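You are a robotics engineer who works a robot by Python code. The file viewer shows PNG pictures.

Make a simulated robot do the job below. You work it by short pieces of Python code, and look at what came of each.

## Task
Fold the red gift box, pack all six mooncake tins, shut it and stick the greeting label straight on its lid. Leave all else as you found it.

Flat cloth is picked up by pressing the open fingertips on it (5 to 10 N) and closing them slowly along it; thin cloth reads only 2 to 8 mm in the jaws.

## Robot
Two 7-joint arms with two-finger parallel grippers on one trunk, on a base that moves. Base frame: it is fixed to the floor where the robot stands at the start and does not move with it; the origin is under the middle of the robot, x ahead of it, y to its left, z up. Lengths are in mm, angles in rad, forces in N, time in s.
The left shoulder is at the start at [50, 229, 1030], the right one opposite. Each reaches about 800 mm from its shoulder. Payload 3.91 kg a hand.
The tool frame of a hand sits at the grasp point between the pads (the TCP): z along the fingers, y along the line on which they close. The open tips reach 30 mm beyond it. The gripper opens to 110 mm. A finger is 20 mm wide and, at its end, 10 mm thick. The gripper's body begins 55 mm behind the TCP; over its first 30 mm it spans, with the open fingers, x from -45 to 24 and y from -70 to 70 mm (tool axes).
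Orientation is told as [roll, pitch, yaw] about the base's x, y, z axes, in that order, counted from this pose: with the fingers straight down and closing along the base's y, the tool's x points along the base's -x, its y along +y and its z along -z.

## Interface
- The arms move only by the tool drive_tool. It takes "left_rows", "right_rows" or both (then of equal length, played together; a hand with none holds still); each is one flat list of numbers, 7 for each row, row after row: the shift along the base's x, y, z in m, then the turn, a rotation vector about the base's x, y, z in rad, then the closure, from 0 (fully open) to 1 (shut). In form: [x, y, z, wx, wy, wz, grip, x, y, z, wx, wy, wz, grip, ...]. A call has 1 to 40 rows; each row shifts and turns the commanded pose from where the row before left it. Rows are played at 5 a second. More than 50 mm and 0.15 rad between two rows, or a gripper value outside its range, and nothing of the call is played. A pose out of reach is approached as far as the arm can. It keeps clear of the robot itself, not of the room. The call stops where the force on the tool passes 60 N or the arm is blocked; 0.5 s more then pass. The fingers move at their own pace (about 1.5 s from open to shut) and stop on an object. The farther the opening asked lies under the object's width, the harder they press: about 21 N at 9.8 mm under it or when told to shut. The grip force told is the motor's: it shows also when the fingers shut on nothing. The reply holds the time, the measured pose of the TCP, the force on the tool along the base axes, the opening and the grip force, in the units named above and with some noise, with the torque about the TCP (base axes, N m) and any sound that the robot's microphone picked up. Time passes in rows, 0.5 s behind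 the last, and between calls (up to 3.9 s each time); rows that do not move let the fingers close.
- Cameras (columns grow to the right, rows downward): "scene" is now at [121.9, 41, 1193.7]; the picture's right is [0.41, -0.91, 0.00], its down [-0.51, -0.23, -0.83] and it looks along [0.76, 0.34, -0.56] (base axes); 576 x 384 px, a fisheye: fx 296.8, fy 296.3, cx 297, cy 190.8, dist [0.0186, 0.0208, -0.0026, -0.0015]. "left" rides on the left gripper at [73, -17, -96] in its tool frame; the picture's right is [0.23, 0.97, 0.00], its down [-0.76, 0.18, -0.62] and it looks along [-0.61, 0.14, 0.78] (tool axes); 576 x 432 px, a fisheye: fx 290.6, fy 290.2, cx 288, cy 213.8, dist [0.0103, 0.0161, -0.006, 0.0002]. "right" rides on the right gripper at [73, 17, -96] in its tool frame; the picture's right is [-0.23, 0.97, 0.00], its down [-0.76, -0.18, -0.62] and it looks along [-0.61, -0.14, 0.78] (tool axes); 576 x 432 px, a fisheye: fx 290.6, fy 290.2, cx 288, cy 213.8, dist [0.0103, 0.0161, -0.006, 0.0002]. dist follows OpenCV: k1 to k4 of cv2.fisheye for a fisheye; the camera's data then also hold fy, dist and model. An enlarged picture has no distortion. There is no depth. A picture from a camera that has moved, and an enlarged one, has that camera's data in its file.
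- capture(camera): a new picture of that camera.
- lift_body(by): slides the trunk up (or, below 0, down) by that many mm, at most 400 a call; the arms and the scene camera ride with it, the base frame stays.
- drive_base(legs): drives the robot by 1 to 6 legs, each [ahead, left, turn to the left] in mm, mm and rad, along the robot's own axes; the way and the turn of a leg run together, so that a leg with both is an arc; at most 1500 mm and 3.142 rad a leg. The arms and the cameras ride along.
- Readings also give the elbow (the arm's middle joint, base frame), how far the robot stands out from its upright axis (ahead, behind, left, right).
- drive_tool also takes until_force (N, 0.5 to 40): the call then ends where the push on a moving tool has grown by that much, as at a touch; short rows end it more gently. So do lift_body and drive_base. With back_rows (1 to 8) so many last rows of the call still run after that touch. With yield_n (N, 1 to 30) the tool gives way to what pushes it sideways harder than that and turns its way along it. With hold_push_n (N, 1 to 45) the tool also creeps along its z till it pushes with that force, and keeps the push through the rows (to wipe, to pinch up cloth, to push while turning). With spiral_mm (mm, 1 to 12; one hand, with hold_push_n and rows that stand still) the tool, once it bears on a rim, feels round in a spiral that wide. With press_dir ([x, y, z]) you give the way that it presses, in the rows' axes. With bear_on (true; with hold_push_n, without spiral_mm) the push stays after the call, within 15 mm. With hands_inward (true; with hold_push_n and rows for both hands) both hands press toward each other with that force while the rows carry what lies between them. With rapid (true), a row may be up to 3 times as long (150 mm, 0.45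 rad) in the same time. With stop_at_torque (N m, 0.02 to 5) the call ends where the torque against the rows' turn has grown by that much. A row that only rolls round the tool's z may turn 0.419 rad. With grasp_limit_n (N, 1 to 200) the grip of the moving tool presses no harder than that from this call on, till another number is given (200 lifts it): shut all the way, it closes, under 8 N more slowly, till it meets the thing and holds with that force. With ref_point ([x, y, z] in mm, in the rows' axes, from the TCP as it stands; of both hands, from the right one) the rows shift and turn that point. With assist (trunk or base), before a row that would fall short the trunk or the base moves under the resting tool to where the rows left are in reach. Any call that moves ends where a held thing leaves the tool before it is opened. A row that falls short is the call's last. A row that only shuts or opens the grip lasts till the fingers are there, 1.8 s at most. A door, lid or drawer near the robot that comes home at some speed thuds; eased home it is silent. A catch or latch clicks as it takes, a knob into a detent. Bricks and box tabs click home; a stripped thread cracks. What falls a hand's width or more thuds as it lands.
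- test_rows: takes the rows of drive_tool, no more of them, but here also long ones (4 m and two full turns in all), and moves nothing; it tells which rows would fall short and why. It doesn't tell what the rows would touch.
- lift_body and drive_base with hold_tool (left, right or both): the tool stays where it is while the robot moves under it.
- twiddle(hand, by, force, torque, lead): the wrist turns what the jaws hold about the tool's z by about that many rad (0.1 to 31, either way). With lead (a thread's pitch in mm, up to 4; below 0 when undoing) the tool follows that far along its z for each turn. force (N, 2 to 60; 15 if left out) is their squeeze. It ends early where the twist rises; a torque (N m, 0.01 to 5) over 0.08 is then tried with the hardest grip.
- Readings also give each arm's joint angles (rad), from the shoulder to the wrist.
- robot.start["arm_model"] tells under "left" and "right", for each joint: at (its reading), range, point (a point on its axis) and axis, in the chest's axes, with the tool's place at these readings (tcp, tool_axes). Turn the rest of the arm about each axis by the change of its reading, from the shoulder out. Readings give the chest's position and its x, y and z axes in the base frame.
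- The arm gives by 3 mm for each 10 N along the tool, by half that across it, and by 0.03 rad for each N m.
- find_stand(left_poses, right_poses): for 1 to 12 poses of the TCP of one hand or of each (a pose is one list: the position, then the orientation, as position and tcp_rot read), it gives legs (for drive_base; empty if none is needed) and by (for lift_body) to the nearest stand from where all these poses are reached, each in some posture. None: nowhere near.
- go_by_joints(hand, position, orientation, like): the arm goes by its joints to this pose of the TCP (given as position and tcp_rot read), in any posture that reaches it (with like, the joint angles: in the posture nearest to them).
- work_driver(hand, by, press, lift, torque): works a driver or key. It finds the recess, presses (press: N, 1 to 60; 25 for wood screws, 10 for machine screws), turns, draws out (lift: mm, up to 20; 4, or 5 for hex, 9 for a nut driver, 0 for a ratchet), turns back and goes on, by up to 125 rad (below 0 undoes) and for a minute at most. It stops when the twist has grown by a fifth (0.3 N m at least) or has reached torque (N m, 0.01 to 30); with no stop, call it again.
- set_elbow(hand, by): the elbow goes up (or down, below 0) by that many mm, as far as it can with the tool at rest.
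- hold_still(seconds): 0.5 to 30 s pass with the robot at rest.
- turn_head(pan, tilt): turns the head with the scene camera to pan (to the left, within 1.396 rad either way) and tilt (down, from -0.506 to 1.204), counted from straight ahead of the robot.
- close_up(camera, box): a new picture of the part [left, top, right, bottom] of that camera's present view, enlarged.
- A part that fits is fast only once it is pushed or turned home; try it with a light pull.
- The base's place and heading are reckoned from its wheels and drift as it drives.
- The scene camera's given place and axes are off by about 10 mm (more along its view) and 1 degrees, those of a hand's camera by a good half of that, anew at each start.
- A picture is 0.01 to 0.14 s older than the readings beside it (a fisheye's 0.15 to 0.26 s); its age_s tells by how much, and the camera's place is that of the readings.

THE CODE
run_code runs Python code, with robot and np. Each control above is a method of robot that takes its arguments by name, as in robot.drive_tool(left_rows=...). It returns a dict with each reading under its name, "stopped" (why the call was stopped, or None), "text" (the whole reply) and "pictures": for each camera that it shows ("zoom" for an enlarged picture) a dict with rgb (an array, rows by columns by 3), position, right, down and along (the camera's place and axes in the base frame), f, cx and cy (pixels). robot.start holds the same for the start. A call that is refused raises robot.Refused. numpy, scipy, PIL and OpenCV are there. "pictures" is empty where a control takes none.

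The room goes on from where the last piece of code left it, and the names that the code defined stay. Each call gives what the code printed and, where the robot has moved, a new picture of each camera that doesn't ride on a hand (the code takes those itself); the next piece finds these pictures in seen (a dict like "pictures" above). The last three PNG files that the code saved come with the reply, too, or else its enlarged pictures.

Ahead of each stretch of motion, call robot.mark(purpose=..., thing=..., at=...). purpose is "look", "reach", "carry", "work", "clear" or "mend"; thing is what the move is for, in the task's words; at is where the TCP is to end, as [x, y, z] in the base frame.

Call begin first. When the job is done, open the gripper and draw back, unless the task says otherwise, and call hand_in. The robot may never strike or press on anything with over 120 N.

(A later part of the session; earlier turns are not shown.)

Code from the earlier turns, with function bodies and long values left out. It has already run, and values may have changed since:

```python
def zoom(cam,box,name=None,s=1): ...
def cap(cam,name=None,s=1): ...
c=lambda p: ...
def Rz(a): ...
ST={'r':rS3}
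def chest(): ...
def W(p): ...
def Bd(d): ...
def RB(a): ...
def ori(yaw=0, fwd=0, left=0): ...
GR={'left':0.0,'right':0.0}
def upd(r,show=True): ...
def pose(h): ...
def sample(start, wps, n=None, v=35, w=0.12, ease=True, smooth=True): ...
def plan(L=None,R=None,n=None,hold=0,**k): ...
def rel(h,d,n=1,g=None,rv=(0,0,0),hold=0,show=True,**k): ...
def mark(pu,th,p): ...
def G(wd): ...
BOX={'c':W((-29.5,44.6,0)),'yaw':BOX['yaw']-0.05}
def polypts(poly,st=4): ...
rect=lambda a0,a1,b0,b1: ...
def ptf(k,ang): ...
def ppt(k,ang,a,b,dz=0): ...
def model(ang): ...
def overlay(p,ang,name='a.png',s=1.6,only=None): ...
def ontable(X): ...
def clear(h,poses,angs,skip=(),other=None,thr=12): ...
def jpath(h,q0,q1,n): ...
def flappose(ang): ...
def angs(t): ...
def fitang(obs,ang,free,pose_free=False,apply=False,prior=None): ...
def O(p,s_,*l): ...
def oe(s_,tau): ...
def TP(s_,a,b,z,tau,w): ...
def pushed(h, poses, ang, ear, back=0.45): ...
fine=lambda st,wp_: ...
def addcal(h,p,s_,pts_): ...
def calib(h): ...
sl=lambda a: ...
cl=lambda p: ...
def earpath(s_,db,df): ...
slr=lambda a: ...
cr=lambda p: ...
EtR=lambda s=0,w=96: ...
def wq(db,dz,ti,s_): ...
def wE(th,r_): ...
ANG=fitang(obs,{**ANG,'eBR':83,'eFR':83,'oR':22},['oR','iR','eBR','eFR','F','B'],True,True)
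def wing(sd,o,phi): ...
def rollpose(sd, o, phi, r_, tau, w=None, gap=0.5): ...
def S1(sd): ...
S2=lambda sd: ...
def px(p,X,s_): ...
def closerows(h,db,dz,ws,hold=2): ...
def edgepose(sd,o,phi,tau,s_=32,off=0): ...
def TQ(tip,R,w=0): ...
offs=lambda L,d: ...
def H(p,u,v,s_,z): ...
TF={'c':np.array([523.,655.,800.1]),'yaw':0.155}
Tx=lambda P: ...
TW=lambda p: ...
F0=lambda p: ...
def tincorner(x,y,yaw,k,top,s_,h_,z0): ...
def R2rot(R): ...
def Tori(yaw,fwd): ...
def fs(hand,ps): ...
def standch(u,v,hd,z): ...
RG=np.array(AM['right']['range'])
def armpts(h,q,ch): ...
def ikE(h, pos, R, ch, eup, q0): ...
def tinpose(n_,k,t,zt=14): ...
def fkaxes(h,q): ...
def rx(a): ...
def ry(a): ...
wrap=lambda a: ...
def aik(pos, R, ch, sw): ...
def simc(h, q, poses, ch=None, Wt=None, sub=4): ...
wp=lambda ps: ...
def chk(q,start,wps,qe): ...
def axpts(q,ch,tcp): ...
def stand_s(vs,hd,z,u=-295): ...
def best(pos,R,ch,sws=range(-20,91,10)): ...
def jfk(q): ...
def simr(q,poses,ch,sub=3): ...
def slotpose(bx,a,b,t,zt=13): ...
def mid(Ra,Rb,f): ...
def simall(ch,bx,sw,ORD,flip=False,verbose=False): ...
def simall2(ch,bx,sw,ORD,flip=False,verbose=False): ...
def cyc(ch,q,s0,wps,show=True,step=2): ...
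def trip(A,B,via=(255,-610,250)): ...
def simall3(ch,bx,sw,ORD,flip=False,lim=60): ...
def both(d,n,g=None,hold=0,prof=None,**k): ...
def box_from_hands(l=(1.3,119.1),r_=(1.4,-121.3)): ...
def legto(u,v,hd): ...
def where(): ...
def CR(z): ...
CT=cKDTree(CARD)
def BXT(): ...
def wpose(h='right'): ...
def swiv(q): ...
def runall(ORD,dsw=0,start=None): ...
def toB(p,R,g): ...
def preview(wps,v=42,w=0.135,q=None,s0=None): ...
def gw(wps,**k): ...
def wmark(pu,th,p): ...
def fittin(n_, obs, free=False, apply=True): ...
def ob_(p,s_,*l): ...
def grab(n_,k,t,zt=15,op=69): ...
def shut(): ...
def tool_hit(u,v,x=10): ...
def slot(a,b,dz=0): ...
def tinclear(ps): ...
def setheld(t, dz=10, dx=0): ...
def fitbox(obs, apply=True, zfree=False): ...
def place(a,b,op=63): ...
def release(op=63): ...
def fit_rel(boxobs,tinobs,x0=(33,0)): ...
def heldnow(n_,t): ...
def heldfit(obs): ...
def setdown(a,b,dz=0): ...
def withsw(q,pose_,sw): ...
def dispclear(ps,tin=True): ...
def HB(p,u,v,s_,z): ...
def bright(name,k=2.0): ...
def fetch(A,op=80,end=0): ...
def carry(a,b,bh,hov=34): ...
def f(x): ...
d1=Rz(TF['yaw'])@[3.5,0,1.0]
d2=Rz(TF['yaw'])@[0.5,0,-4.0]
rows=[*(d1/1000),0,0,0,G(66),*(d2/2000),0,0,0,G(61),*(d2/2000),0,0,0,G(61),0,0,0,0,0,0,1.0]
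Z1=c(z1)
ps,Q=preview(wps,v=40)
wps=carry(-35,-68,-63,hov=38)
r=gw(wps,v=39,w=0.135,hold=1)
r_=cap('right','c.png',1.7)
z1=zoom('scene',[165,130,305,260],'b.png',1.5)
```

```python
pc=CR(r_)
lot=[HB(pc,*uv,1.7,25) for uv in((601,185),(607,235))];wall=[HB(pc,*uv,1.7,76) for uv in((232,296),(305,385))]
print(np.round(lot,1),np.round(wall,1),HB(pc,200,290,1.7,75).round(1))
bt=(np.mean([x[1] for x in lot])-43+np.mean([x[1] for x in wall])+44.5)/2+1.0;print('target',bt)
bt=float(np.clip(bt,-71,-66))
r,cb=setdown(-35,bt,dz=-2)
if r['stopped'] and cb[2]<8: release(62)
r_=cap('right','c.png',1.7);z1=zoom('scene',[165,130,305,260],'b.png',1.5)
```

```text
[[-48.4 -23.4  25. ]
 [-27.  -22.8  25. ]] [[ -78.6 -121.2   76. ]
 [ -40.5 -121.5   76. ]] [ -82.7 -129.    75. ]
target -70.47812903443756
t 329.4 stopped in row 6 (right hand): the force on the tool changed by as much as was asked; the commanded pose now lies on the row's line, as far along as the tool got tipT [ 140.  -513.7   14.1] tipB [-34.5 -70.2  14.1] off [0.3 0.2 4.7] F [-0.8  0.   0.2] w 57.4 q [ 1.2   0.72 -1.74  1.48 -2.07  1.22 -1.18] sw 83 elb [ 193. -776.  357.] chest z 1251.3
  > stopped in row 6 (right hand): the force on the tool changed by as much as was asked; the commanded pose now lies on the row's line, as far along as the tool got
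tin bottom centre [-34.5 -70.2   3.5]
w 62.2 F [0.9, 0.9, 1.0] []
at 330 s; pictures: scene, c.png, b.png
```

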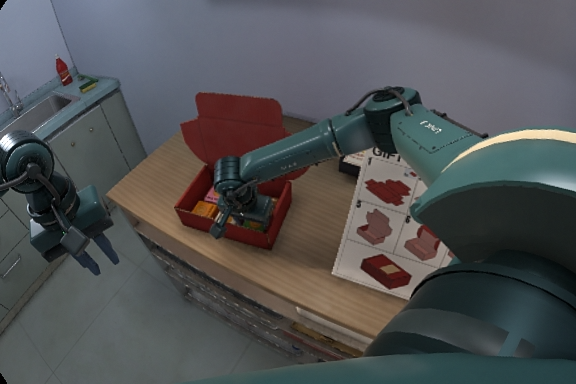

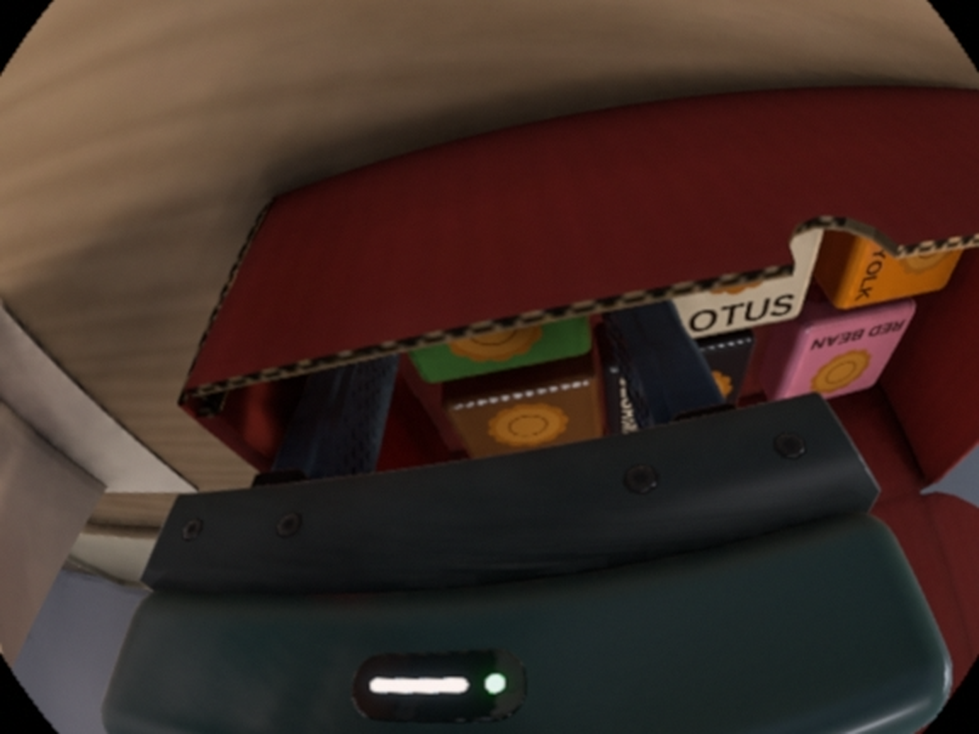

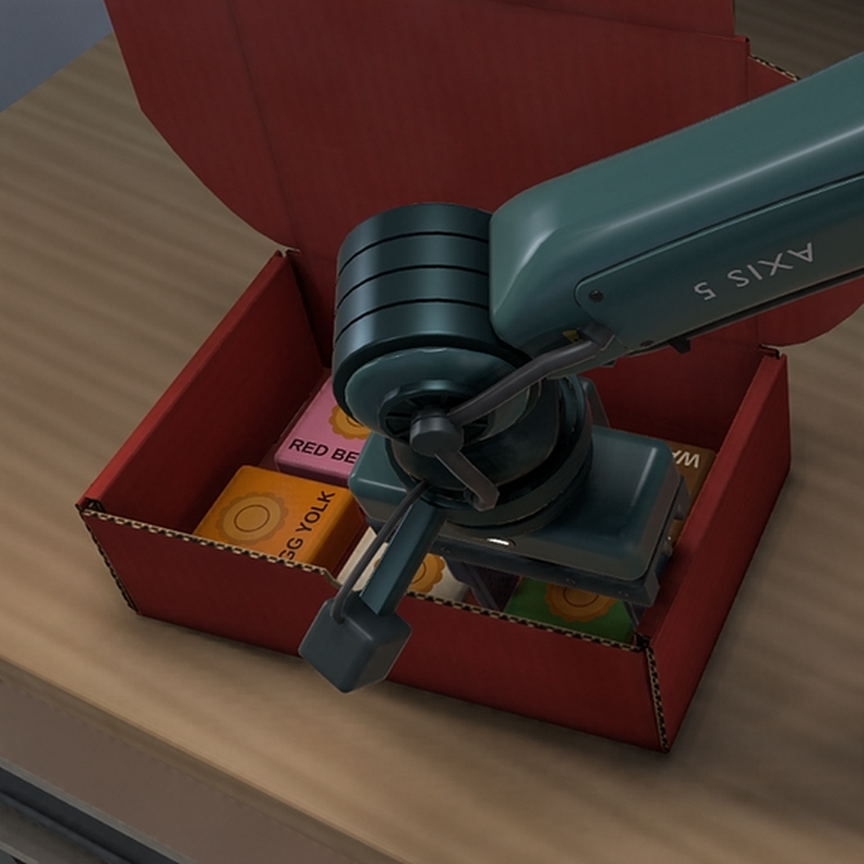

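```python
ANG.update(lid=-1.5,tuck=0,fL=0,fR=0,B=89,F=88)
RT=np.array([[0,1,0],[0,0,-1],[-1,0,0]],float).T
def tuckpose(lid,th,rt=24,b0=-45,w=0,skew=0):
    R,t=ptf('tuck',{**ANG,'lid':lid,'tuck':th});Rt=R@RB(skew)@RT
    return R@[308+rt,b0,1.4]+t-Rt[:,2]*30,Rt,G(w)
def toW(p,R,g): return W(p),Rz(BOX['yaw'])@R,g
P,R=pose('right')
K0=[(P+[0,0,20],R,GR['right']),(P+[1,5,48],R,GR['right']),((-28,-58,170),ori(-20,10,0),G(50)),((10,-50,290),ori(-65,4,0),G(40)),tuckpose(-1.5,0,88,w=40)]
K1=[tuckpose(-1.5,0,24,w=30)]
K2=[tuckpose(l,th) for l,th in((-2,15),(-3,30),(-4,45),(-5,60),(-7,75),(-9,90),(-11,105),(-13,118),(-14,128))]
ps0,Q=preview([toW(*x) for x in K0],v=36);clear('right',[toB(*x) for x in ps0[3:]],ANG,thr=25)
ps1,Q=preview([toW(*x) for x in K1],q=Q[-1],s0=ps0[-1][:2],v=25)
ps2,Q=preview([toW(*x) for x in K2],q=Q[-1],s0=ps1[-1][:2],v=25,w=0.13)
clear('right',K2,[{**ANG,'lid':l,'tuck':th} for l,th in((-2,15),(-3,30),(-4,45),(-5,60),(-7,75),(-9,90),(-11,105),(-13,118),(-14,128))],skip=[('f+','tuck'),('f-','tuck')],thr=30)
print(K2[-1][0],K2[-1][1][:,2],Q.min(0).round(2),Q.max(0).round(2))
```

```text
rows 15 arm-card 107@0 hand-card 139 err 1 margin 0.21(j6) dq 0.18 sw 100 [ 1.65  0.7  -1.4   0.9  -1.62  1.8  -0.33] elbow [ 194. -753.  475.]
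   ('f+', 'tuck') rows 9 - 10 min (9, 7.7)
rows 4 arm-card 187@3 hand-card 211 err 0 margin 0.23(j6) dq 0.04 sw 97 [ 1.54  0.73 -1.41  0.97 -1.62  1.68 -0.3 ] elbow [ 200. -761.  446.]
rows 17 arm-card 157@11 hand-card 188 err 1 margin 0.00(j5) dq 0.16 sw 41 [ 1.36  0.27 -2.52  1.09 -2.86  2.    0.92] elbow [ 107. -670.  373.]
   ('f+', 'lid') rows 0 - 8 min (8, 17.6)
   ('f-', 'lid') rows 0 - 8 min (8, 11.5)
   ('wrist', 'F') rows 8 - 8 min (8, 7.7)
[ 71.3131251 -45.        203.4908668] [0.92050485 0.         0.39073113] [ 1.36  0.27 -2.52  1.06 -2.86  1.61 -0.25] [ 1.56  0.81 -1.43  1.65 -1.67  2.    0.92]
at 330 s; pictures: none, as the robot has not moved
```

```python
def tuckpose(lid,th,rt=26,b0=-35,w=0,psi=24):
    R,t=ptf('tuck',{**ANG,'lid':lid,'tuck':th});Rt=R@Rz(np.radians(-psi))@RT
    return R@[308+rt,b0,1.4]+t-Rt[:,2]*30,Rt,G(w)
SEQ=((-2,15),(-3,30),(-4,45),(-5,60),(-7,75),(-9,90),(-11,105),(-13,118),(-14,127))
for psi in (20,30):
  for b0 in (-10,-45):
    print('psi',psi,'b0',b0,tuckpose(-1.5,0,psi=psi)[1][:,2].round(2))
    K0=[(P+[0,0,20],R,GR['right']),(P+[1,5,48],R,GR['right']),((-28,-58,170),ori(-20,10,3),G(50)),((0,b0-25,300),ori(-65,4,psi*0.7),G(40)),tuckpose(-1.5,0,94,b0,40,psi)]
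    K1=[tuckpose(-1.5,0,26,b0,30,psi)];K2=[tuckpose(l,th,26,b0,0,psi) for l,th in SEQ]
    ps0,Q=preview([toW(*x) for x in K0+K1],v=36)
    ps2,Q=preview([toW(*x) for x in K2],q=Q[-1],s0=ps0[-1][:2],v=25,w=0.13)
    clear('right',K2,[{**ANG,'lid':l,'tuck':th} for l,th in SEQ],skip=[('f+','tuck'),('f-','tuck')],thr=30)
```

```text
psi 20 b0 -10 [-0.04  0.34 -0.94]
rows 17 arm-card 107@0 hand-card 139 err 1 margin 0.50(j6) dq 0.17 sw 100 [ 1.44  0.88 -1.31  1.17 -1.58  1.36 -0.26] elbow [ 218. -803.  429.]
rows 17 arm-card 148@8 hand-card 148 err 136 margin 0.01(j5) dq 0.30 sw 41 [ 1.55  0.13 -2.55  1.35 -2.86  1.95  0.8 ] elbow [  75. -639.  430.]
   ('f+', 'lid') rows 0 - 8 min (8, 16.8)
   ('f-', 'lid') rows 0 - 8 min (8, 10.9)
   ('body', 'tuck') rows 0 - 8 min (0, 21.1)
   ('body', 'lid') rows 8 - 8 min (8, 28.8)
   ('wrist', 'F') rows 8 - 8 min (8, 12.5)
   ('wrist', 'eFR') rows 8 - 8 min (8, 20.6)
   ('wrist', 'oR') rows 8 - 8 min (8, 21.9)
   ('wrist', 'sR') rows 8 - 8 min (8, 19.3)
   ('wrist', 'iR') rows 8 - 8 min (8, 19.3)
psi 20 b0 -45 [-0.04  0.34 -0.94]
rows 17 arm-card 107@0 hand-card 139 err 1 margin 0.50(j6) dq 0.17 sw 99 [ 1.43  1.   -1.32  1.31 -1.55  1.35 -0.24] elbow [ 229. -839.  431.]
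rows 17 arm-card 144@8 hand-card 118 err 159 margin 0.00(j6) dq 0.38 sw 42 [ 1.58  0.16 -2.54  1.43 -2.85  2.01  0.81] elbow [  81. -642.  437.]
   ('f+', 'lid') rows 0 - 8 min (8, 16.8)
   ('f-', 'lid') rows 0 - 8 min (8, 10.8)
   ('body', 'tuck') rows 0 - 8 min (0, 28.5)
   ('body', 'lid') rows 8 - 8 min (8, 28.9)
   ('body', 'sR') rows 8 - 8 min (8, 29.5)
   ('body', 'iR') rows 8 - 8 min (8, 29.5)
   ('body', 'fR') rows 8 - 8 min (8, 28.8)
   ('wrist', 'F') rows 8 - 8 min (8, 12.6)
   ('wrist', 'eFR') rows 8 - 8 min (8, 13.8)
   ('wrist', 'oR') rows 8 - 8 min (8, 13.2)
   ('wrist', 'sR') rows 8 - 8 min (8, 13.7)
   ('wrist', 'iR') rows 8 - 8 min (8, 13.8)
psi 30 b0 -10 [-0.04  0.5  -0.87]
rows 18 arm-card 107@0 hand-card 139 err 0 margin 0.59(j6) dq 0.14 sw 100 [ 1.37  0.99 -1.27  1.31 -1.54  1.17 -0.26] elbow [ 229. -839.  420.]
rows 17 arm-card 139@7 hand-card 106 err 246 margin 0.00(j5) dq 0.60 sw 44 [ 1.76  0.12 -2.46  1.65 -2.86  1.98  0.66] elbow [  68. -638.  494.]
   ('f+', 'lid') rows 0 - 8 min (8, 15.5)
   ('f-', 'lid') rows 0 - 8 min (8, 9.5)
   ('body', 'tuck') rows 0 - 8 min (0, 7.8)
   ('body', 'lid') rows 8 - 8 min (8, 18.2)
   ('body', 'fR') rows 8 - 8 min (8, 27.6)
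   ('wrist', 'F') rows 8 - 8 min (8, 14.2)
   ('wrist', 'eFR') rows 8 - 8 min (8, 15.4)
   ('wrist', 'oR') rows 8 - 8 min (8, 14.0)
   ('wrist', 'sR') rows 8 - 8 min (8, 15.2)
   ('wrist', 'iR') rows 8 - 8 min (8, 15.4)
psi 30 b0 -45 [-0.04  0.5  -0.87]
rows 18 arm-card 107@0 hand-card 139 err 0 margin 0.59(j6) dq 0.14 sw 97 [ 1.36  1.11 -1.29  1.43 -1.51  1.15 -0.26] elbow [ 235. -874.  425.]
rows 17 arm-card 140@7 hand-card 76 err 275 margin 0.00(j6) dq 0.88 sw 47 [ 1.81  0.16 -2.41  1.74 -2.86  2.01  0.61] elbow [  79. -646.  509.]
   ('f+', 'lid') rows 0 - 8 min (8, 15.4)
   ('f-', 'lid') rows 0 - 8 min (8, 9.4)
   ('body', 'tuck') rows 0 - 8 min (0, 22.2)
   ('body', 'lid') rows 8 - 8 min (8, 22.2)
   ('body', 'sR') rows 8 - 8 min (8, 29.7)
   ('body', 'iR') rows 8 - 8 min (8, 29.7)
   ('body', 'fR') rows 8 - 8 min (8, 18.2)
   ('wrist', 'F') rows 8 - 8 min (8, 26.3)
   ('wrist', 'eFR') rows 8 - 8 min (8, 27.1)
   ('wrist', 'oR') rows 8 - 8 min (8, 23.8)
   ('wrist', 'sR') rows 8 - 8 min (8, 23.8)
   ('wrist', 'iR') rows 8 - 8 min (8, 27.7)
at 330 s; pictures: none, as the robot has not moved
```

```python
SEQ=((-2,15),(-4,30),(-6,45),(-9,60),(-12,75),(-16,90),(-20,105),(-24,118),(-27,130))
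for psi in (0,-10):
  for b0 in (-20,-55):
    print('psi',psi,'b0',b0)
    K0=[(P+[0,0,20],R,GR['right']),(P+[1,5,48],R,GR['right']),((-28,-58,170),ori(-20,10,3),G(50)),((-5,b0,305),ori(-65,4,psi*0.7),G(40)),tuckpose(-1.5,0,94,b0,40,psi)]
    K1=[tuckpose(-1.5,0,26,b0,30,psi)];K2=[tuckpose(l,th,26,b0,0,psi) for l,th in SEQ]
    ps0,Q=preview([toW(*x) for x in K0+K1],v=36)
    ps2,Q=preview([toW(*x) for x in K2],q=Q[-1],s0=ps0[-1][:2],v=25,w=0.13)
    clear('right',K2,[{**ANG,'lid':l,'tuck':th} for l,th in SEQ],skip=[('f+','tuck'),('f-','tuck')],thr=25)
```

```text
psi 0 b0 -20
rows 17 arm-card 107@0 hand-card 139 err 1 margin 0.21(j6) dq 0.22 sw 98 [ 1.55  0.63 -1.41  0.82 -1.64  1.68 -0.35] elbow [ 182. -733.  449.]
rows 16 arm-card 163@12 hand-card 213 err 1 margin 0.00(j5) dq 0.15 sw 48 [ 1.38  0.31 -2.38  1.04 -2.86  1.8   0.82] elbow [ 116. -675.  379.]
   ('f+', 'lid') rows 0 - 8 min (8, 18.6)
   ('f-', 'lid') rows 0 - 8 min (8, 12.2)
psi 0 b0 -55
rows 17 arm-card 107@0 hand-card 139 err 1 margin 0.20(j6) dq 0.19 sw 97 [ 1.54  0.77 -1.41  1.03 -1.62  1.69 -0.29] elbow [ 205. -772.  447.]
rows 16 arm-card 152@11 hand-card 178 err 1 margin 0.00(j5) dq 0.14 sw 46 [ 1.42  0.4  -2.43  1.22 -2.86  1.88  0.89] elbow [ 137. -689.  393.]
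   ('f+', 'lid') rows 0 - 8 min (8, 18.6)
   ('f-', 'lid') rows 0 - 8 min (8, 12.1)
psi -10 b0 -20
rows 17 arm-card 107@0 hand-card 139 err 2 margin 0.11(j6) dq 0.38 sw 95 [ 1.59  0.41 -1.49  0.45 -1.69  1.8  -0.51] elbow [ 136. -681.  458.]
rows 16 arm-card 183@13 hand-card 234 err 1 margin 0.00(j5) dq 0.21 sw 56 [ 1.28  0.23 -2.23  0.78 -2.86  1.83  0.72] elbow [  90. -666.  351.]
   ('f+', 'lid') rows 0 - 8 min (8, 17.2)
   ('f-', 'lid') rows 0 - 8 min (8, 10.8)
psi -10 b0 -55
rows 17 arm-card 107@0 hand-card 139 err 1 margin 0.08(j6) dq 0.25 sw 95 [ 1.57  0.61 -1.48  0.8  -1.66  1.82 -0.37] elbow [ 180. -730.  453.]
rows 16 arm-card 159@13 hand-card 199 err 1 margin 0.00(j5) dq 0.15 sw 55 [ 1.32  0.35 -2.25  1.02 -2.86  1.93  0.79] elbow [ 122. -684.  367.]
   ('f+', 'lid') rows 0 - 8 min (8, 17.2)
   ('f-', 'lid') rows 0 - 8 min (8, 10.8)
at 330 s; pictures: none, as the robot has not moved
```

```python
b0=-22
K0=[(P+[0,0,20],R,GR['right']),(P+[1,5,48],R,GR['right']),((-28,-55,170),ori(-20,10,0),G(55)),((-12,-30,325),ori(-68,4,0),G(42)),tuckpose(-1.5,0,88,b0,40,0)]
ps0,Q=preview([toW(*x) for x in K0],v=36);clear('right',[toB(*x) for x in ps0[3:]],ANG,thr=25)
mark('reach','front tuck of the lid',tuckpose(-1.5,0,26,b0,0,0)[0])
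r=gw([toW(*x) for x in K0],v=36,w=0.135,hold=1)
r_=cap('right','c.png',1.6);overlay(CR(r_),ANG,'a.png',1.6,only=['base','B','lid','tuck','fR','fL']);z1=zoom('scene',[150,70,330,260],'b.png',1.6)
```

```text
rows 15 arm-card 107@0 hand-card 139 err 1 margin 0.22(j6) dq 0.25 sw 100 [ 1.66  0.6  -1.41  0.75 -1.63  1.79 -0.38] elbow [ 176. -727.  479.]
   ('f+', 'tuck') rows 10 - 10 min (10, 16.6)
t 333.7 None tipT [ 254.6 -445.9  317.2] tipB [ 88.8 -20.  317.2] off [-2.9  0.9 -0.4] F [-0.3  0.6  0.5] w 40.5 q [ 1.65  0.6  -1.38  0.77 -1.65  1.79 -0.37] sw 101 elb [ 178. -729.  474.] chest z 1251.4
at 334 s; pictures: scene, c.png, a.png, b.png
```

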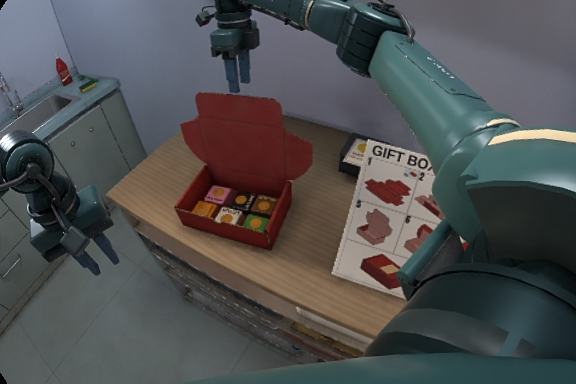

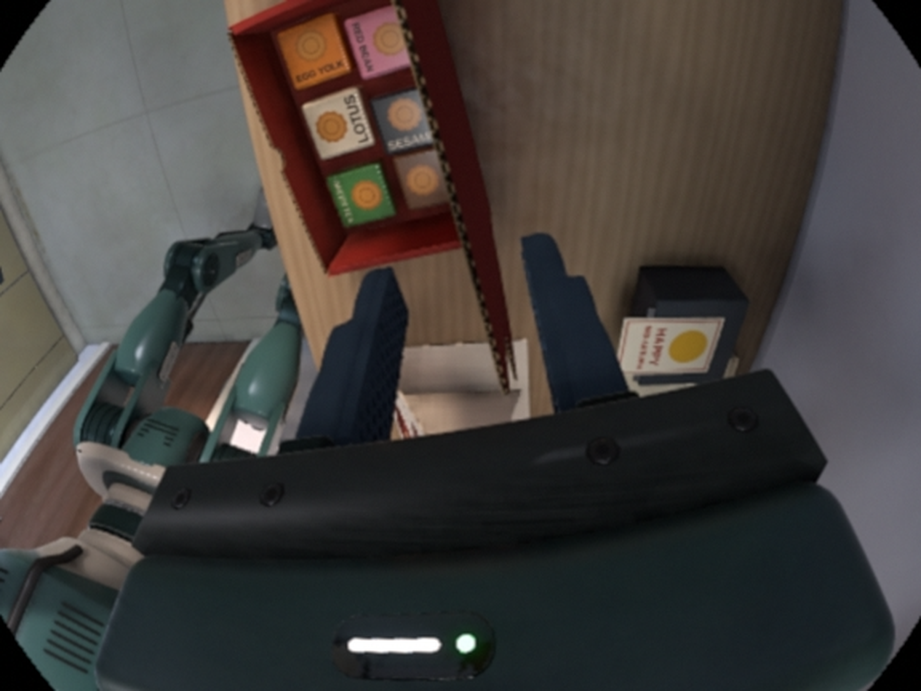

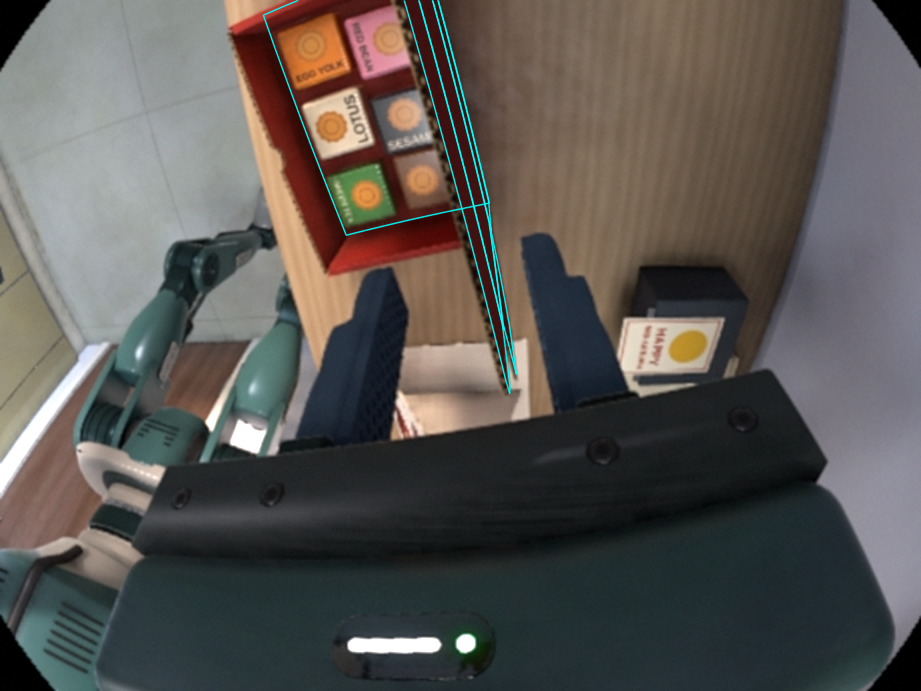

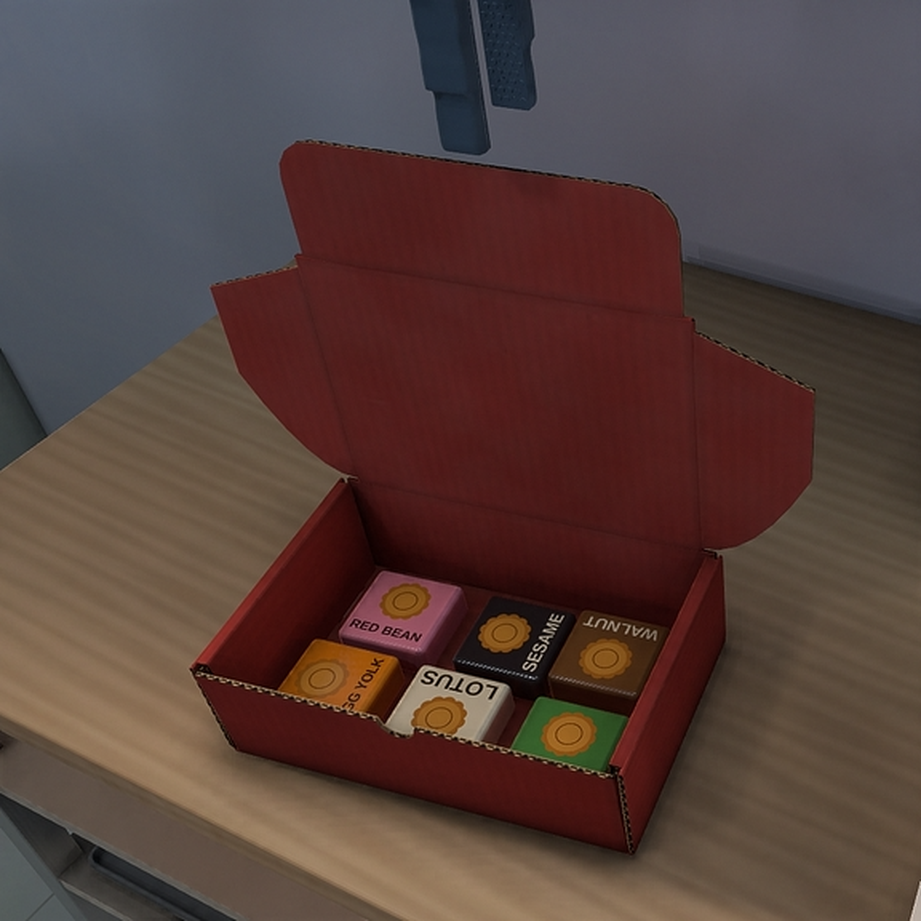

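```python
ANG['lid']=-1.0
r=gw([toW(*tuckpose(-1,0,26,b0,16,0))],v=22)
r=rel('right',(0,0,0),g=1.0,show=False,grasp_limit_n=11);print(r['right_grip_width'],r['right_gripper_force'],Bd(r['right_wrist_force']).round(1),pose('right')[0].round(1))
SEQ=((-2,15),(-4,30),(-6,45),(-9,60),(-12,75),(-16,90),(-20,105),(-24,118),(-27,127))
K2=offs([tuckpose(l,th,26,b0,0,0) for l,th in SEQ],(0,0,-1))
print(robot.test_rows(**plan(R=K2,v=25,w=0.12)[0])['text'])
mark('work','front tuck of the lid',K2[-1][0])
r=gw([toW(*x) for x in K2[:6]],v=25,w=0.12)
z1=zoom('scene',[150,70,330,260],'b.png',1.6);r_=cap('right','c.png',1.4)
```

```text
t 334.9 None tipT [ 254.3 -447.5  254.7] tipB [ 88.3 -21.5 254.7] off [ 1.2  0.9 -1.1] F [-0.4  0.7 -0.5] w 16.2 q [ 1.54  0.64 -1.39  0.84 -1.66  1.69 -0.34] sw 99 elb [ 183. -736.  444.] chest z 1251.4
2.5 12.4 [-0.5  0.8  0.8] [ 89.5 -21.6 284.6]
every row is in reach
t 338.8 None tipT [ 264.7 -447.1  235.3] tipB [ 98.7 -22.6 235.3] off [-2.4 -1.6  5.1] F [-1.2 -0.6  8.8] w 2.5 q [ 1.57  0.55 -2.08  1.48 -2.66  1.74  0.61] sw 67 elb [ 168. -716.  441.] chest z 1250.6
at 339 s; pictures: scene, b.png, c.png
```

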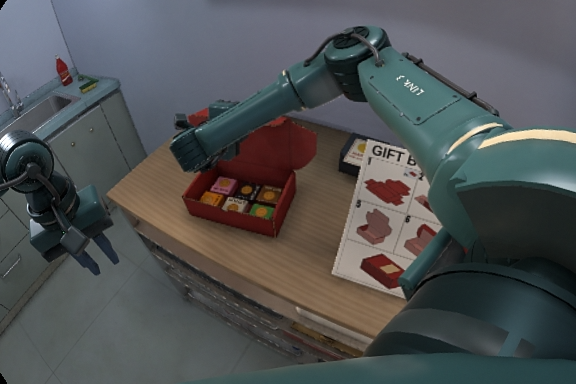

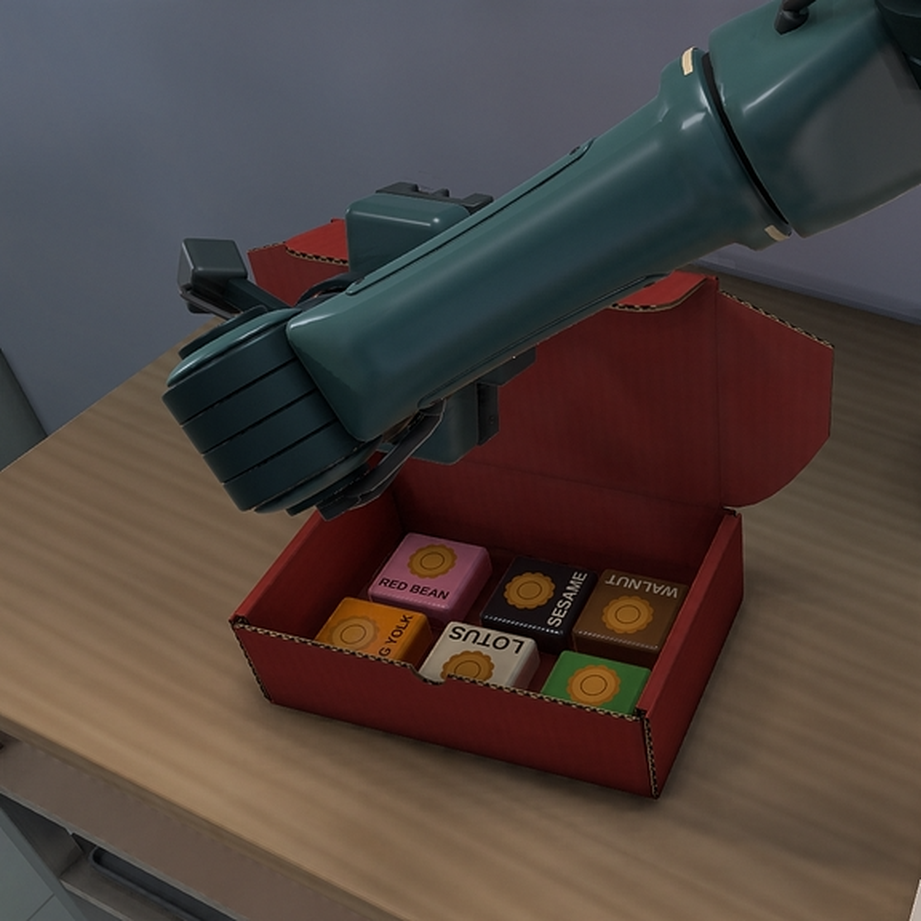

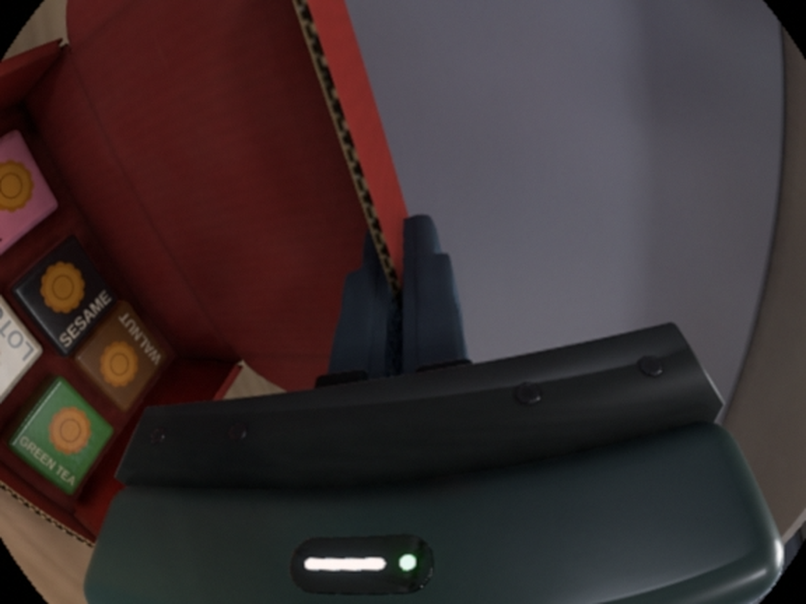

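```python
ob=O(z1,1.6,('oL',-80.5,198,-1.4,229,620),('oL',-80.5,124.5,-1.4,271,701),('oR',-80.5,-198,-1.4,647,714),('oR',-80.5,-124.5,-1.4,658,797),('oR',80.5,-198,-1.4,742,515),('oR',80.5,-124.5,-1.4,743,598),('lid',308,-113,1.4,716,279),('fR',280,-177,1.4,833,347),('fR',220,-177,1.4,829,433),('fL',280,177,1.4,248,252),('tuck',376,90,0,287,243),('tuck',376,-90,0,618,307))
A_=fitang(ob,{**ANG,'tuck':80},['lid','tuck','B'],pose_free=True)
P,R=pose('right');print(P.round(1),R[:,2].round(3),np.degrees(np.arcsin(R[2,2])))
```

```text
{'lid': 10.1, 'tuck': 67.6, 'B': 81.5, 'da': 38.8, 'db': -3.7, 'mrad': -3.7} [-2. -4. -6. -2.  1.  2.  0.  1. -0. -2.  1. -1. -3.  4. -1.  0.  1.  2.
 -5. -2.  5.  5.  6. -5.]
[ 69.9 -22.8 243.6] [ 0.961  0.006 -0.277] -16.087775168861015
at 339 s; pictures: none, as the robot has not moved
```

```python
BOX['c']=W((37,0.5,0));BOX['yaw']-=0.002
ANG.update(B=88,lid=2.5,tuck=73)
print(tuckpose(2.5,73,26,-23,0,0)[0].round(1),pose('right')[0].round(1))
SEQ=((-1,88),(-6,102),(-11,114),(-15,124))
K2=[tuckpose(l,th,26,-23,0,0) for l,th in SEQ]
d=pose('right')[0]-tuckpose(2.5,73,26,-23,0,0)[0];K2=offs(K2,d*[1,0,1]+[0,0,0.5])
ps,Q=preview([toW(*x) for x in K2],v=20,w=0.1)
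clear('right',K2,[{**ANG,'lid':l,'tuck':th} for l,th in SEQ],skip=[('f+','tuck'),('f-','tuck')],thr=25)
print(robot.test_rows(**plan(R=K2,v=20,w=0.1)[0])['text'])
```

```text
[ 27.  -23.  245.8] [ 32.9 -23.3 243.6]
rows 7 arm-card 174@3 hand-card 210 err 1 margin 0.00(j5) dq 0.14 sw 43 [ 1.35  0.29 -2.46  0.93 -2.86  1.78  0.85] elbow [ 110. -673.  371.]
   ('f+', 'lid') rows 0 - 3 min (3, 14.0)
   ('f-', 'lid') rows 0 - 3 min (3, 8.4)
every row is in reach
at 339 s; pictures: scene
```

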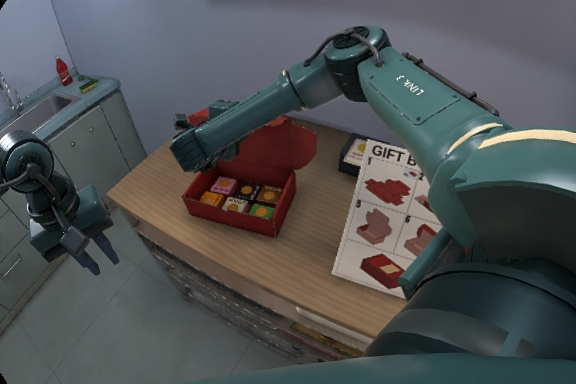

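```python
mark('work','front tuck of the lid',K2[-1][0])
r=gw([toW(*x) for x in K2],v=20,w=0.1,hold=1)
z1=zoom('scene',[150,70,330,260],'b.png',1.6);r_=cap('right','c.png',1.4)
P,R=pose('right');print(P.round(1),np.degrees(np.arcsin(R[2,2])))
```

```text
t 340.5 None tipT [ 313.6 -439.7  212. ] tipB [111.1 -22.8 212. ] off [ 2.3  1.2 -1.8] F [-1.5 -1.8  6.4] w 2.5 q [ 1.34  0.29 -2.43  0.91 -2.88  1.78  0.83] sw 44 elb [ 112. -675.  366.] chest z 1250.7
[ 82.5 -22.6 203.2] 16.971185379713972
at 341 s; pictures: scene, b.png, c.png
```

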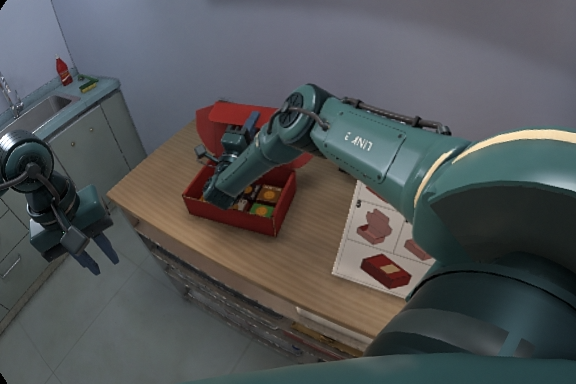

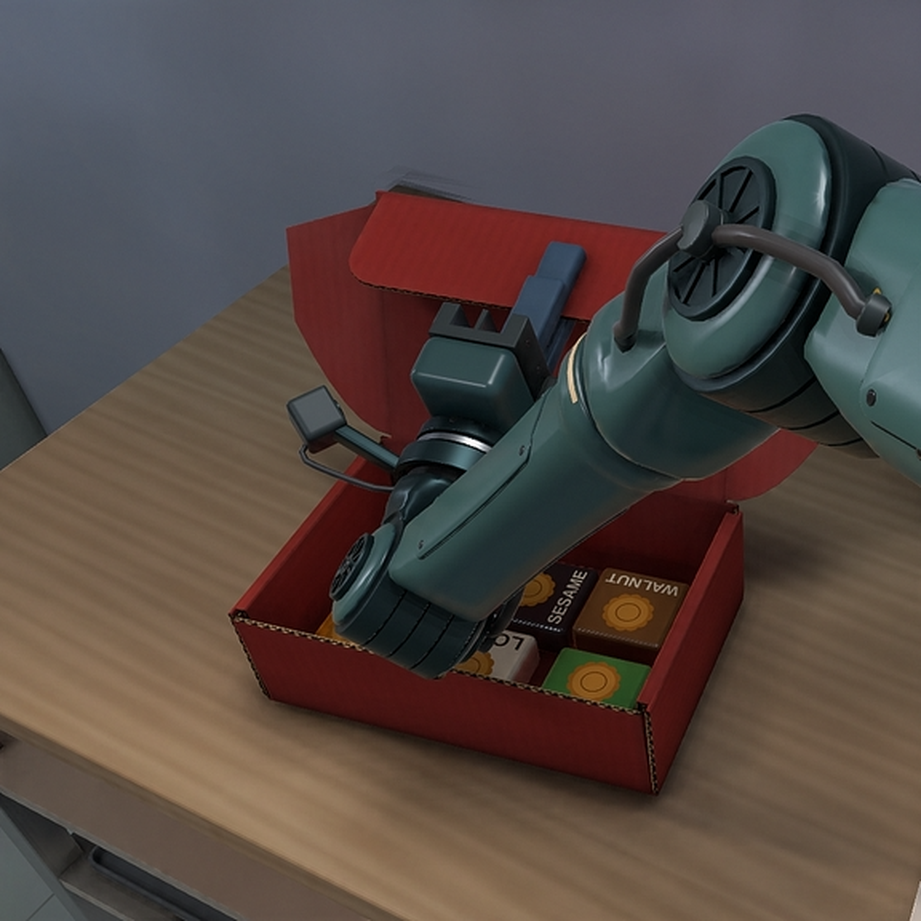

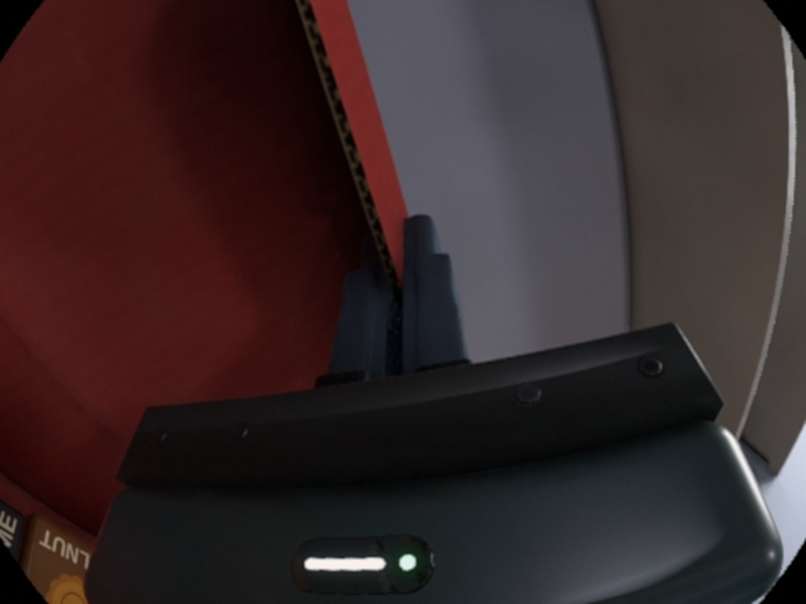

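```python
SEQ=((-9,110),(-1,90),(7,70))
K3=[tuckpose(l,th,26,-23,0,0) for l,th in SEQ];K3=[(q[0]+d*[1,0,1]+[0,0,1.0*(i+1)],q[1],q[2]) for i,q in enumerate(K3)]
Pe,Re,_=K3[-1]
K4=[(Pe-Re[:,2]*4,Re,G(20)),(Pe-Re[:,2]*60+[0,0,3],Re,G(30)),(Pe+[-115,-20,45],RB(15)@Re,G(30))]
ps,Q=preview([toW(*x) for x in K3+K4],v=25,w=0.12);print(Re[:,2],K4[-1][1][:,2])
r=gw([toW(*x) for x in K3],v=25,w=0.12)
mark('clear','front tuck of the lid',K4[-1][0])
r=rel('right',(0,0,0),g=G(22),show=False)
r=gw([toW(*x) for x in K4[1:]],v=30,w=0.12)
z1=zoom('scene',[150,70,330,260],'b.png',1.6);r_=cap('right','c.png',1.4)
```

```text
rows 11 arm-card 174@0 hand-card 212 err 1 margin 0.00(j5) dq 0.17 sw 73 [ 1.71  0.51 -1.95  1.82 -2.29  1.98  0.72] elbow [ 159. -707.  482.]
[ 0.96592583  0.         -0.25881905] [ 0.8660254  0.        -0.5      ]
t 342.1 None tipT [ 253.6 -448.3  235.2] tipB [ 50.6 -22.6 235.2] off [ 1.2  0.7 -1.4] F [-0.5  3.   3.2] w 2.5 q [ 1.63  0.49 -2.2   1.49 -2.57  1.74  0.69] sw 61 elb [ 158. -702.  459.] chest z 1252.6
t 344.7 None tipT [ 135.7 -486.3  272.4] tipB [-71.5 -43.1 272.4] off [-2.6 -0.8 -2. ] F [-1.3  0.4  0.4] w 30.3 q [ 1.8   0.46 -2.08  1.83 -2.18  1.9   0.8 ] sw 66 elb [ 149. -698.  507.] chest z 1251.9
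at 345 s; pictures: scene, b.png, c.png
```

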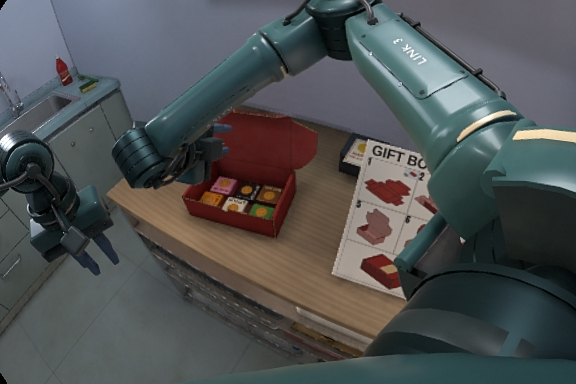

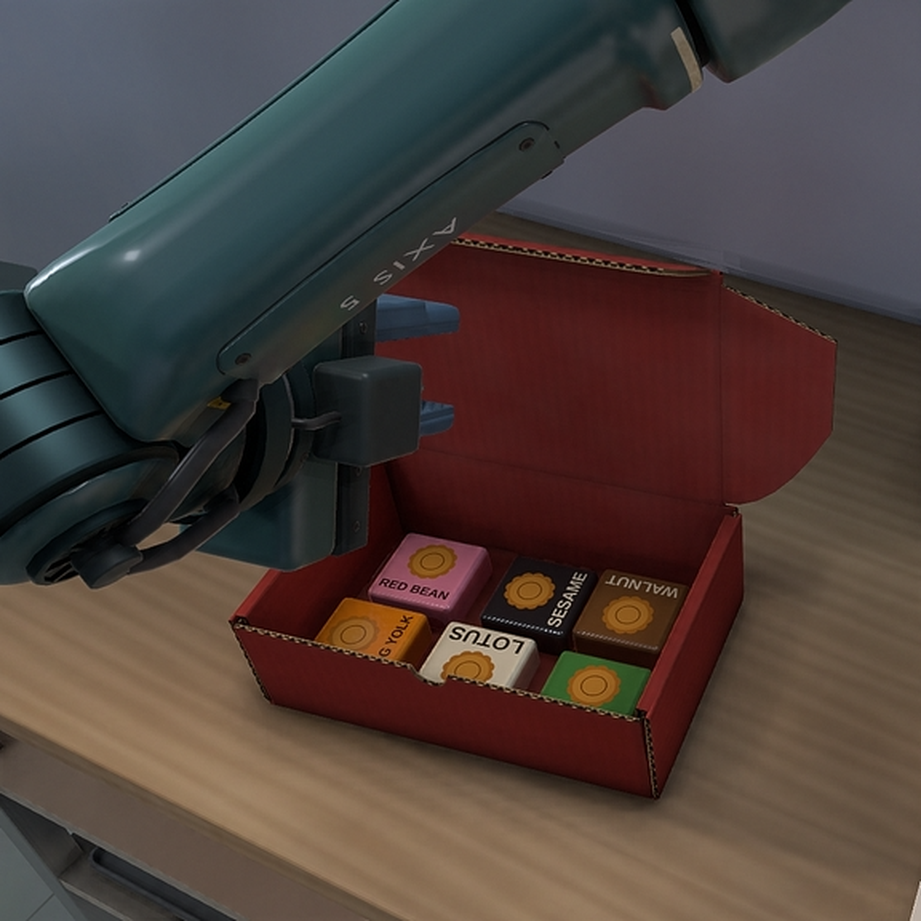

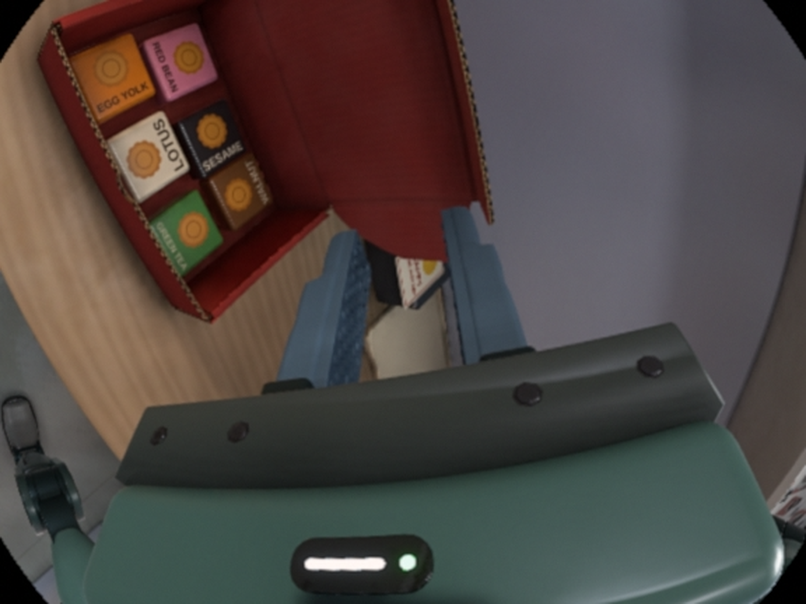

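```python
ANG.update(B=88,lid=2,tuck=62)
MM=np.diag([1.,-1,1])
def simh(h,q,poses,ch):
    if h=='right': return simr(q,poses,ch)
    cp,cR=ch;return simr(q,[(MM@cR.T@(p-cp),MM@cR.T@R@MM) for p,R in poses],(np.zeros(3),np.eye(3)))
def armT(h,q,ch):
    M=ry(-q[0])@rx(-q[1])@Rz(-q[2]);S=np.array([50,-229,0.]);E=S+M@[20,0,-310];Wr=E+M@ry(-q[3])@[-20,0,-300]
    X=np.array([S,E,Wr]);X=X if h=='right' else X@MM
    return np.array([Tx(ch[0]+ch[1]@x) for x in X]),X
ql=np.array(ST['r']['left_joint angles']);cp,cR=chest();a,b,_,_=jfk(ql);print(cp+cR@MM@a,wpose('left')[0])
def lidang(al): return 180-al-ANG['B']-0   # model angle of the lid crease for opening angle al
def flappose(sd,al,phi,gam,az=None,dd=116,hh=46,w=3.5,back=0):
    A={**ANG,'lid':lidang(al),'fL':phi,'fR':phi};k='fL' if sd>0 else 'fR'
    X=ppt(k,A,152.5+dd,sd*(113+hh));az=phi if az is None else az
    R,_=ptf(k,{**A,k:az});ed=R@[1,0,0];eh=R@[0,sd,0];g=np.radians(gam)
    z=-(eh*np.cos(g)+ed*np.sin(g));x=-eh*np.sin(g)+ed*np.cos(g);Rt=np.c_[x,np.cross(z,x),z]
    return X-z*(18+back),Rt,G(w)
FS=[(90,0,64,0),(90,15,62,15),(90,30,58,30),(89,45,54,45),(87,60,50,60),(84,75,46,74),(80,88,43,85),(74,97,42,90),(65,98,42,90),(55,98,44,90),(46,98,46,90),(38,97,48,90)]
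fang=lambda al,phi:{**ANG,'lid':lidang(al),'fL':phi,'fR':phi}
def c2sim(ch,q0):
    out={}
    for h,sd in(('left',1),('right',-1)):
        wps=[toW(*flappose(sd,*f_[:3],az=f_[3])) for f_ in FS];s0=toW(*flappose(sd,90,0,64,back=60))
        ps=sample(s0,wps,v=20,w=0.1);Q,Er=simh(h,q0[h],[s0[:2]]*3+[p[:2] for p in ps],ch);Q,Er=Q[3:],Er[3:]
        mg=np.minimum(Q-RG[:,0],RG[:,1]-Q);AT=[armT(h,q,ch) for q in Q];t=np.linspace(0,1,12)[:,None]
        cc=min(CT.query(np.vstack([a[0]+(a[1]-a[0])*t,a[1]+(a[2]-a[1])*t]))[0].min() for a,_ in AT)
        print('  ',h,'err %.0f margin %.2f(j%d) card %.0f'%(Er.max(),mg.min(),mg.min(0).argmin()+1,cc),Q[0].round(2),Q[-1].round(2),'E',AT[-1][1][1].round(0),'W',AT[-1][1][2].round(0));out[h]=Q
    return out
for zz in (450,370,300):
    print(zz);ch=standch(-300,-504,8.4,zz);q0={}
    for h,sd in(('left',1),('right',-1)):
        p_,R_,_=toW(*flappose(sd,90,0,64,back=60))
        if h=='left': p_,R_=ch[0]+ch[1]@MM@ch[1].T@(p_-ch[0]),ch[1]@MM@ch[1].T@R_@MM
        q0[h]=[q for q in aik(p_,R_,ch,95) if q[5]>0 and q[1]<1.7][0]
    c2sim(ch,q0)
for h,sd in(('left',1),('right',-1)):
    ps=[flappose(sd,*f_[:3],az=f_[3]) for f_ in FS];k='fL' if sd>0 else 'fR'
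    print(h);clear(h,ps,[fang(*f_[:2]) for f_ in FS],skip=[('f+',k),('f-',k)],other=[flappose(-sd,*f_[:3],az=f_[3]) for f_ in FS],thr=20)
dispclear([toW(*p) for p in ps],False)
```

```text
[ 430.16098593  197.81918883 1054.64025539] [ 430.5  196.2 1054.4]
450
   left err 161 margin 0.01(j6) card 345 [ 1.46  0.61 -1.47  1.1  -1.26  1.36 -1.13] [ 1.65 -0.26 -2.54  1.88 -2.85  1.99  2.65] E [347. 139.   6.] W [ 254.   -2. -243.]
   right err 156 margin 0.00(j3) card 107 [ 1.46  0.62 -1.46  1.1  -1.26  1.36 -1.14] [ 1.64 -0.26 -2.57  1.88 -2.85  1.99  2.68] E [ 348. -140.    4.] W [ 255.   -4. -248.]
370
   left err 118 margin 0.02(j5) card 353 [ 1.61  0.6  -1.48  1.09 -1.19  1.47 -1.08] [ 1.8  -0.18 -2.51  2.04 -2.84  1.99  2.66] E [348. 161.  54.] W [ 258.   22. -197.]
   right err 112 margin 0.01(j5) card 105 [ 1.61  0.62 -1.48  1.09 -1.19  1.48 -1.09] [ 1.8  -0.19 -2.54  2.04 -2.84  1.99  2.69] E [ 348. -161.   53.] W [ 259.  -29. -203.]
300
   left err 59 margin 0.00(j3) card 377 [ 1.75  0.57 -1.5   1.01 -1.13  1.58 -1.07] [ 1.93 -0.13 -2.56  2.19 -2.84  1.99  2.73] E [343. 179.  91.] W [ 255.   60. -170.]
   right err 71 margin 0.00(j6) card 97 [ 1.75  0.58 -1.5   1.01 -1.12  1.59 -1.07] [ 1.93 -0.1  -2.52  2.21 -2.84  2.01  2.69] E [ 343. -186.   92.] W [ 251.  -56. -163.]
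left
   ('body', 'tuck') rows 10 - 11 min (11, 15.3)
right
   ('body', 'tuck') rows 10 - 11 min (11, 15.3)
hand-dispenser 115@1 hand-card 16@3
at 345 s; pictures: none, as the robot has not moved
```

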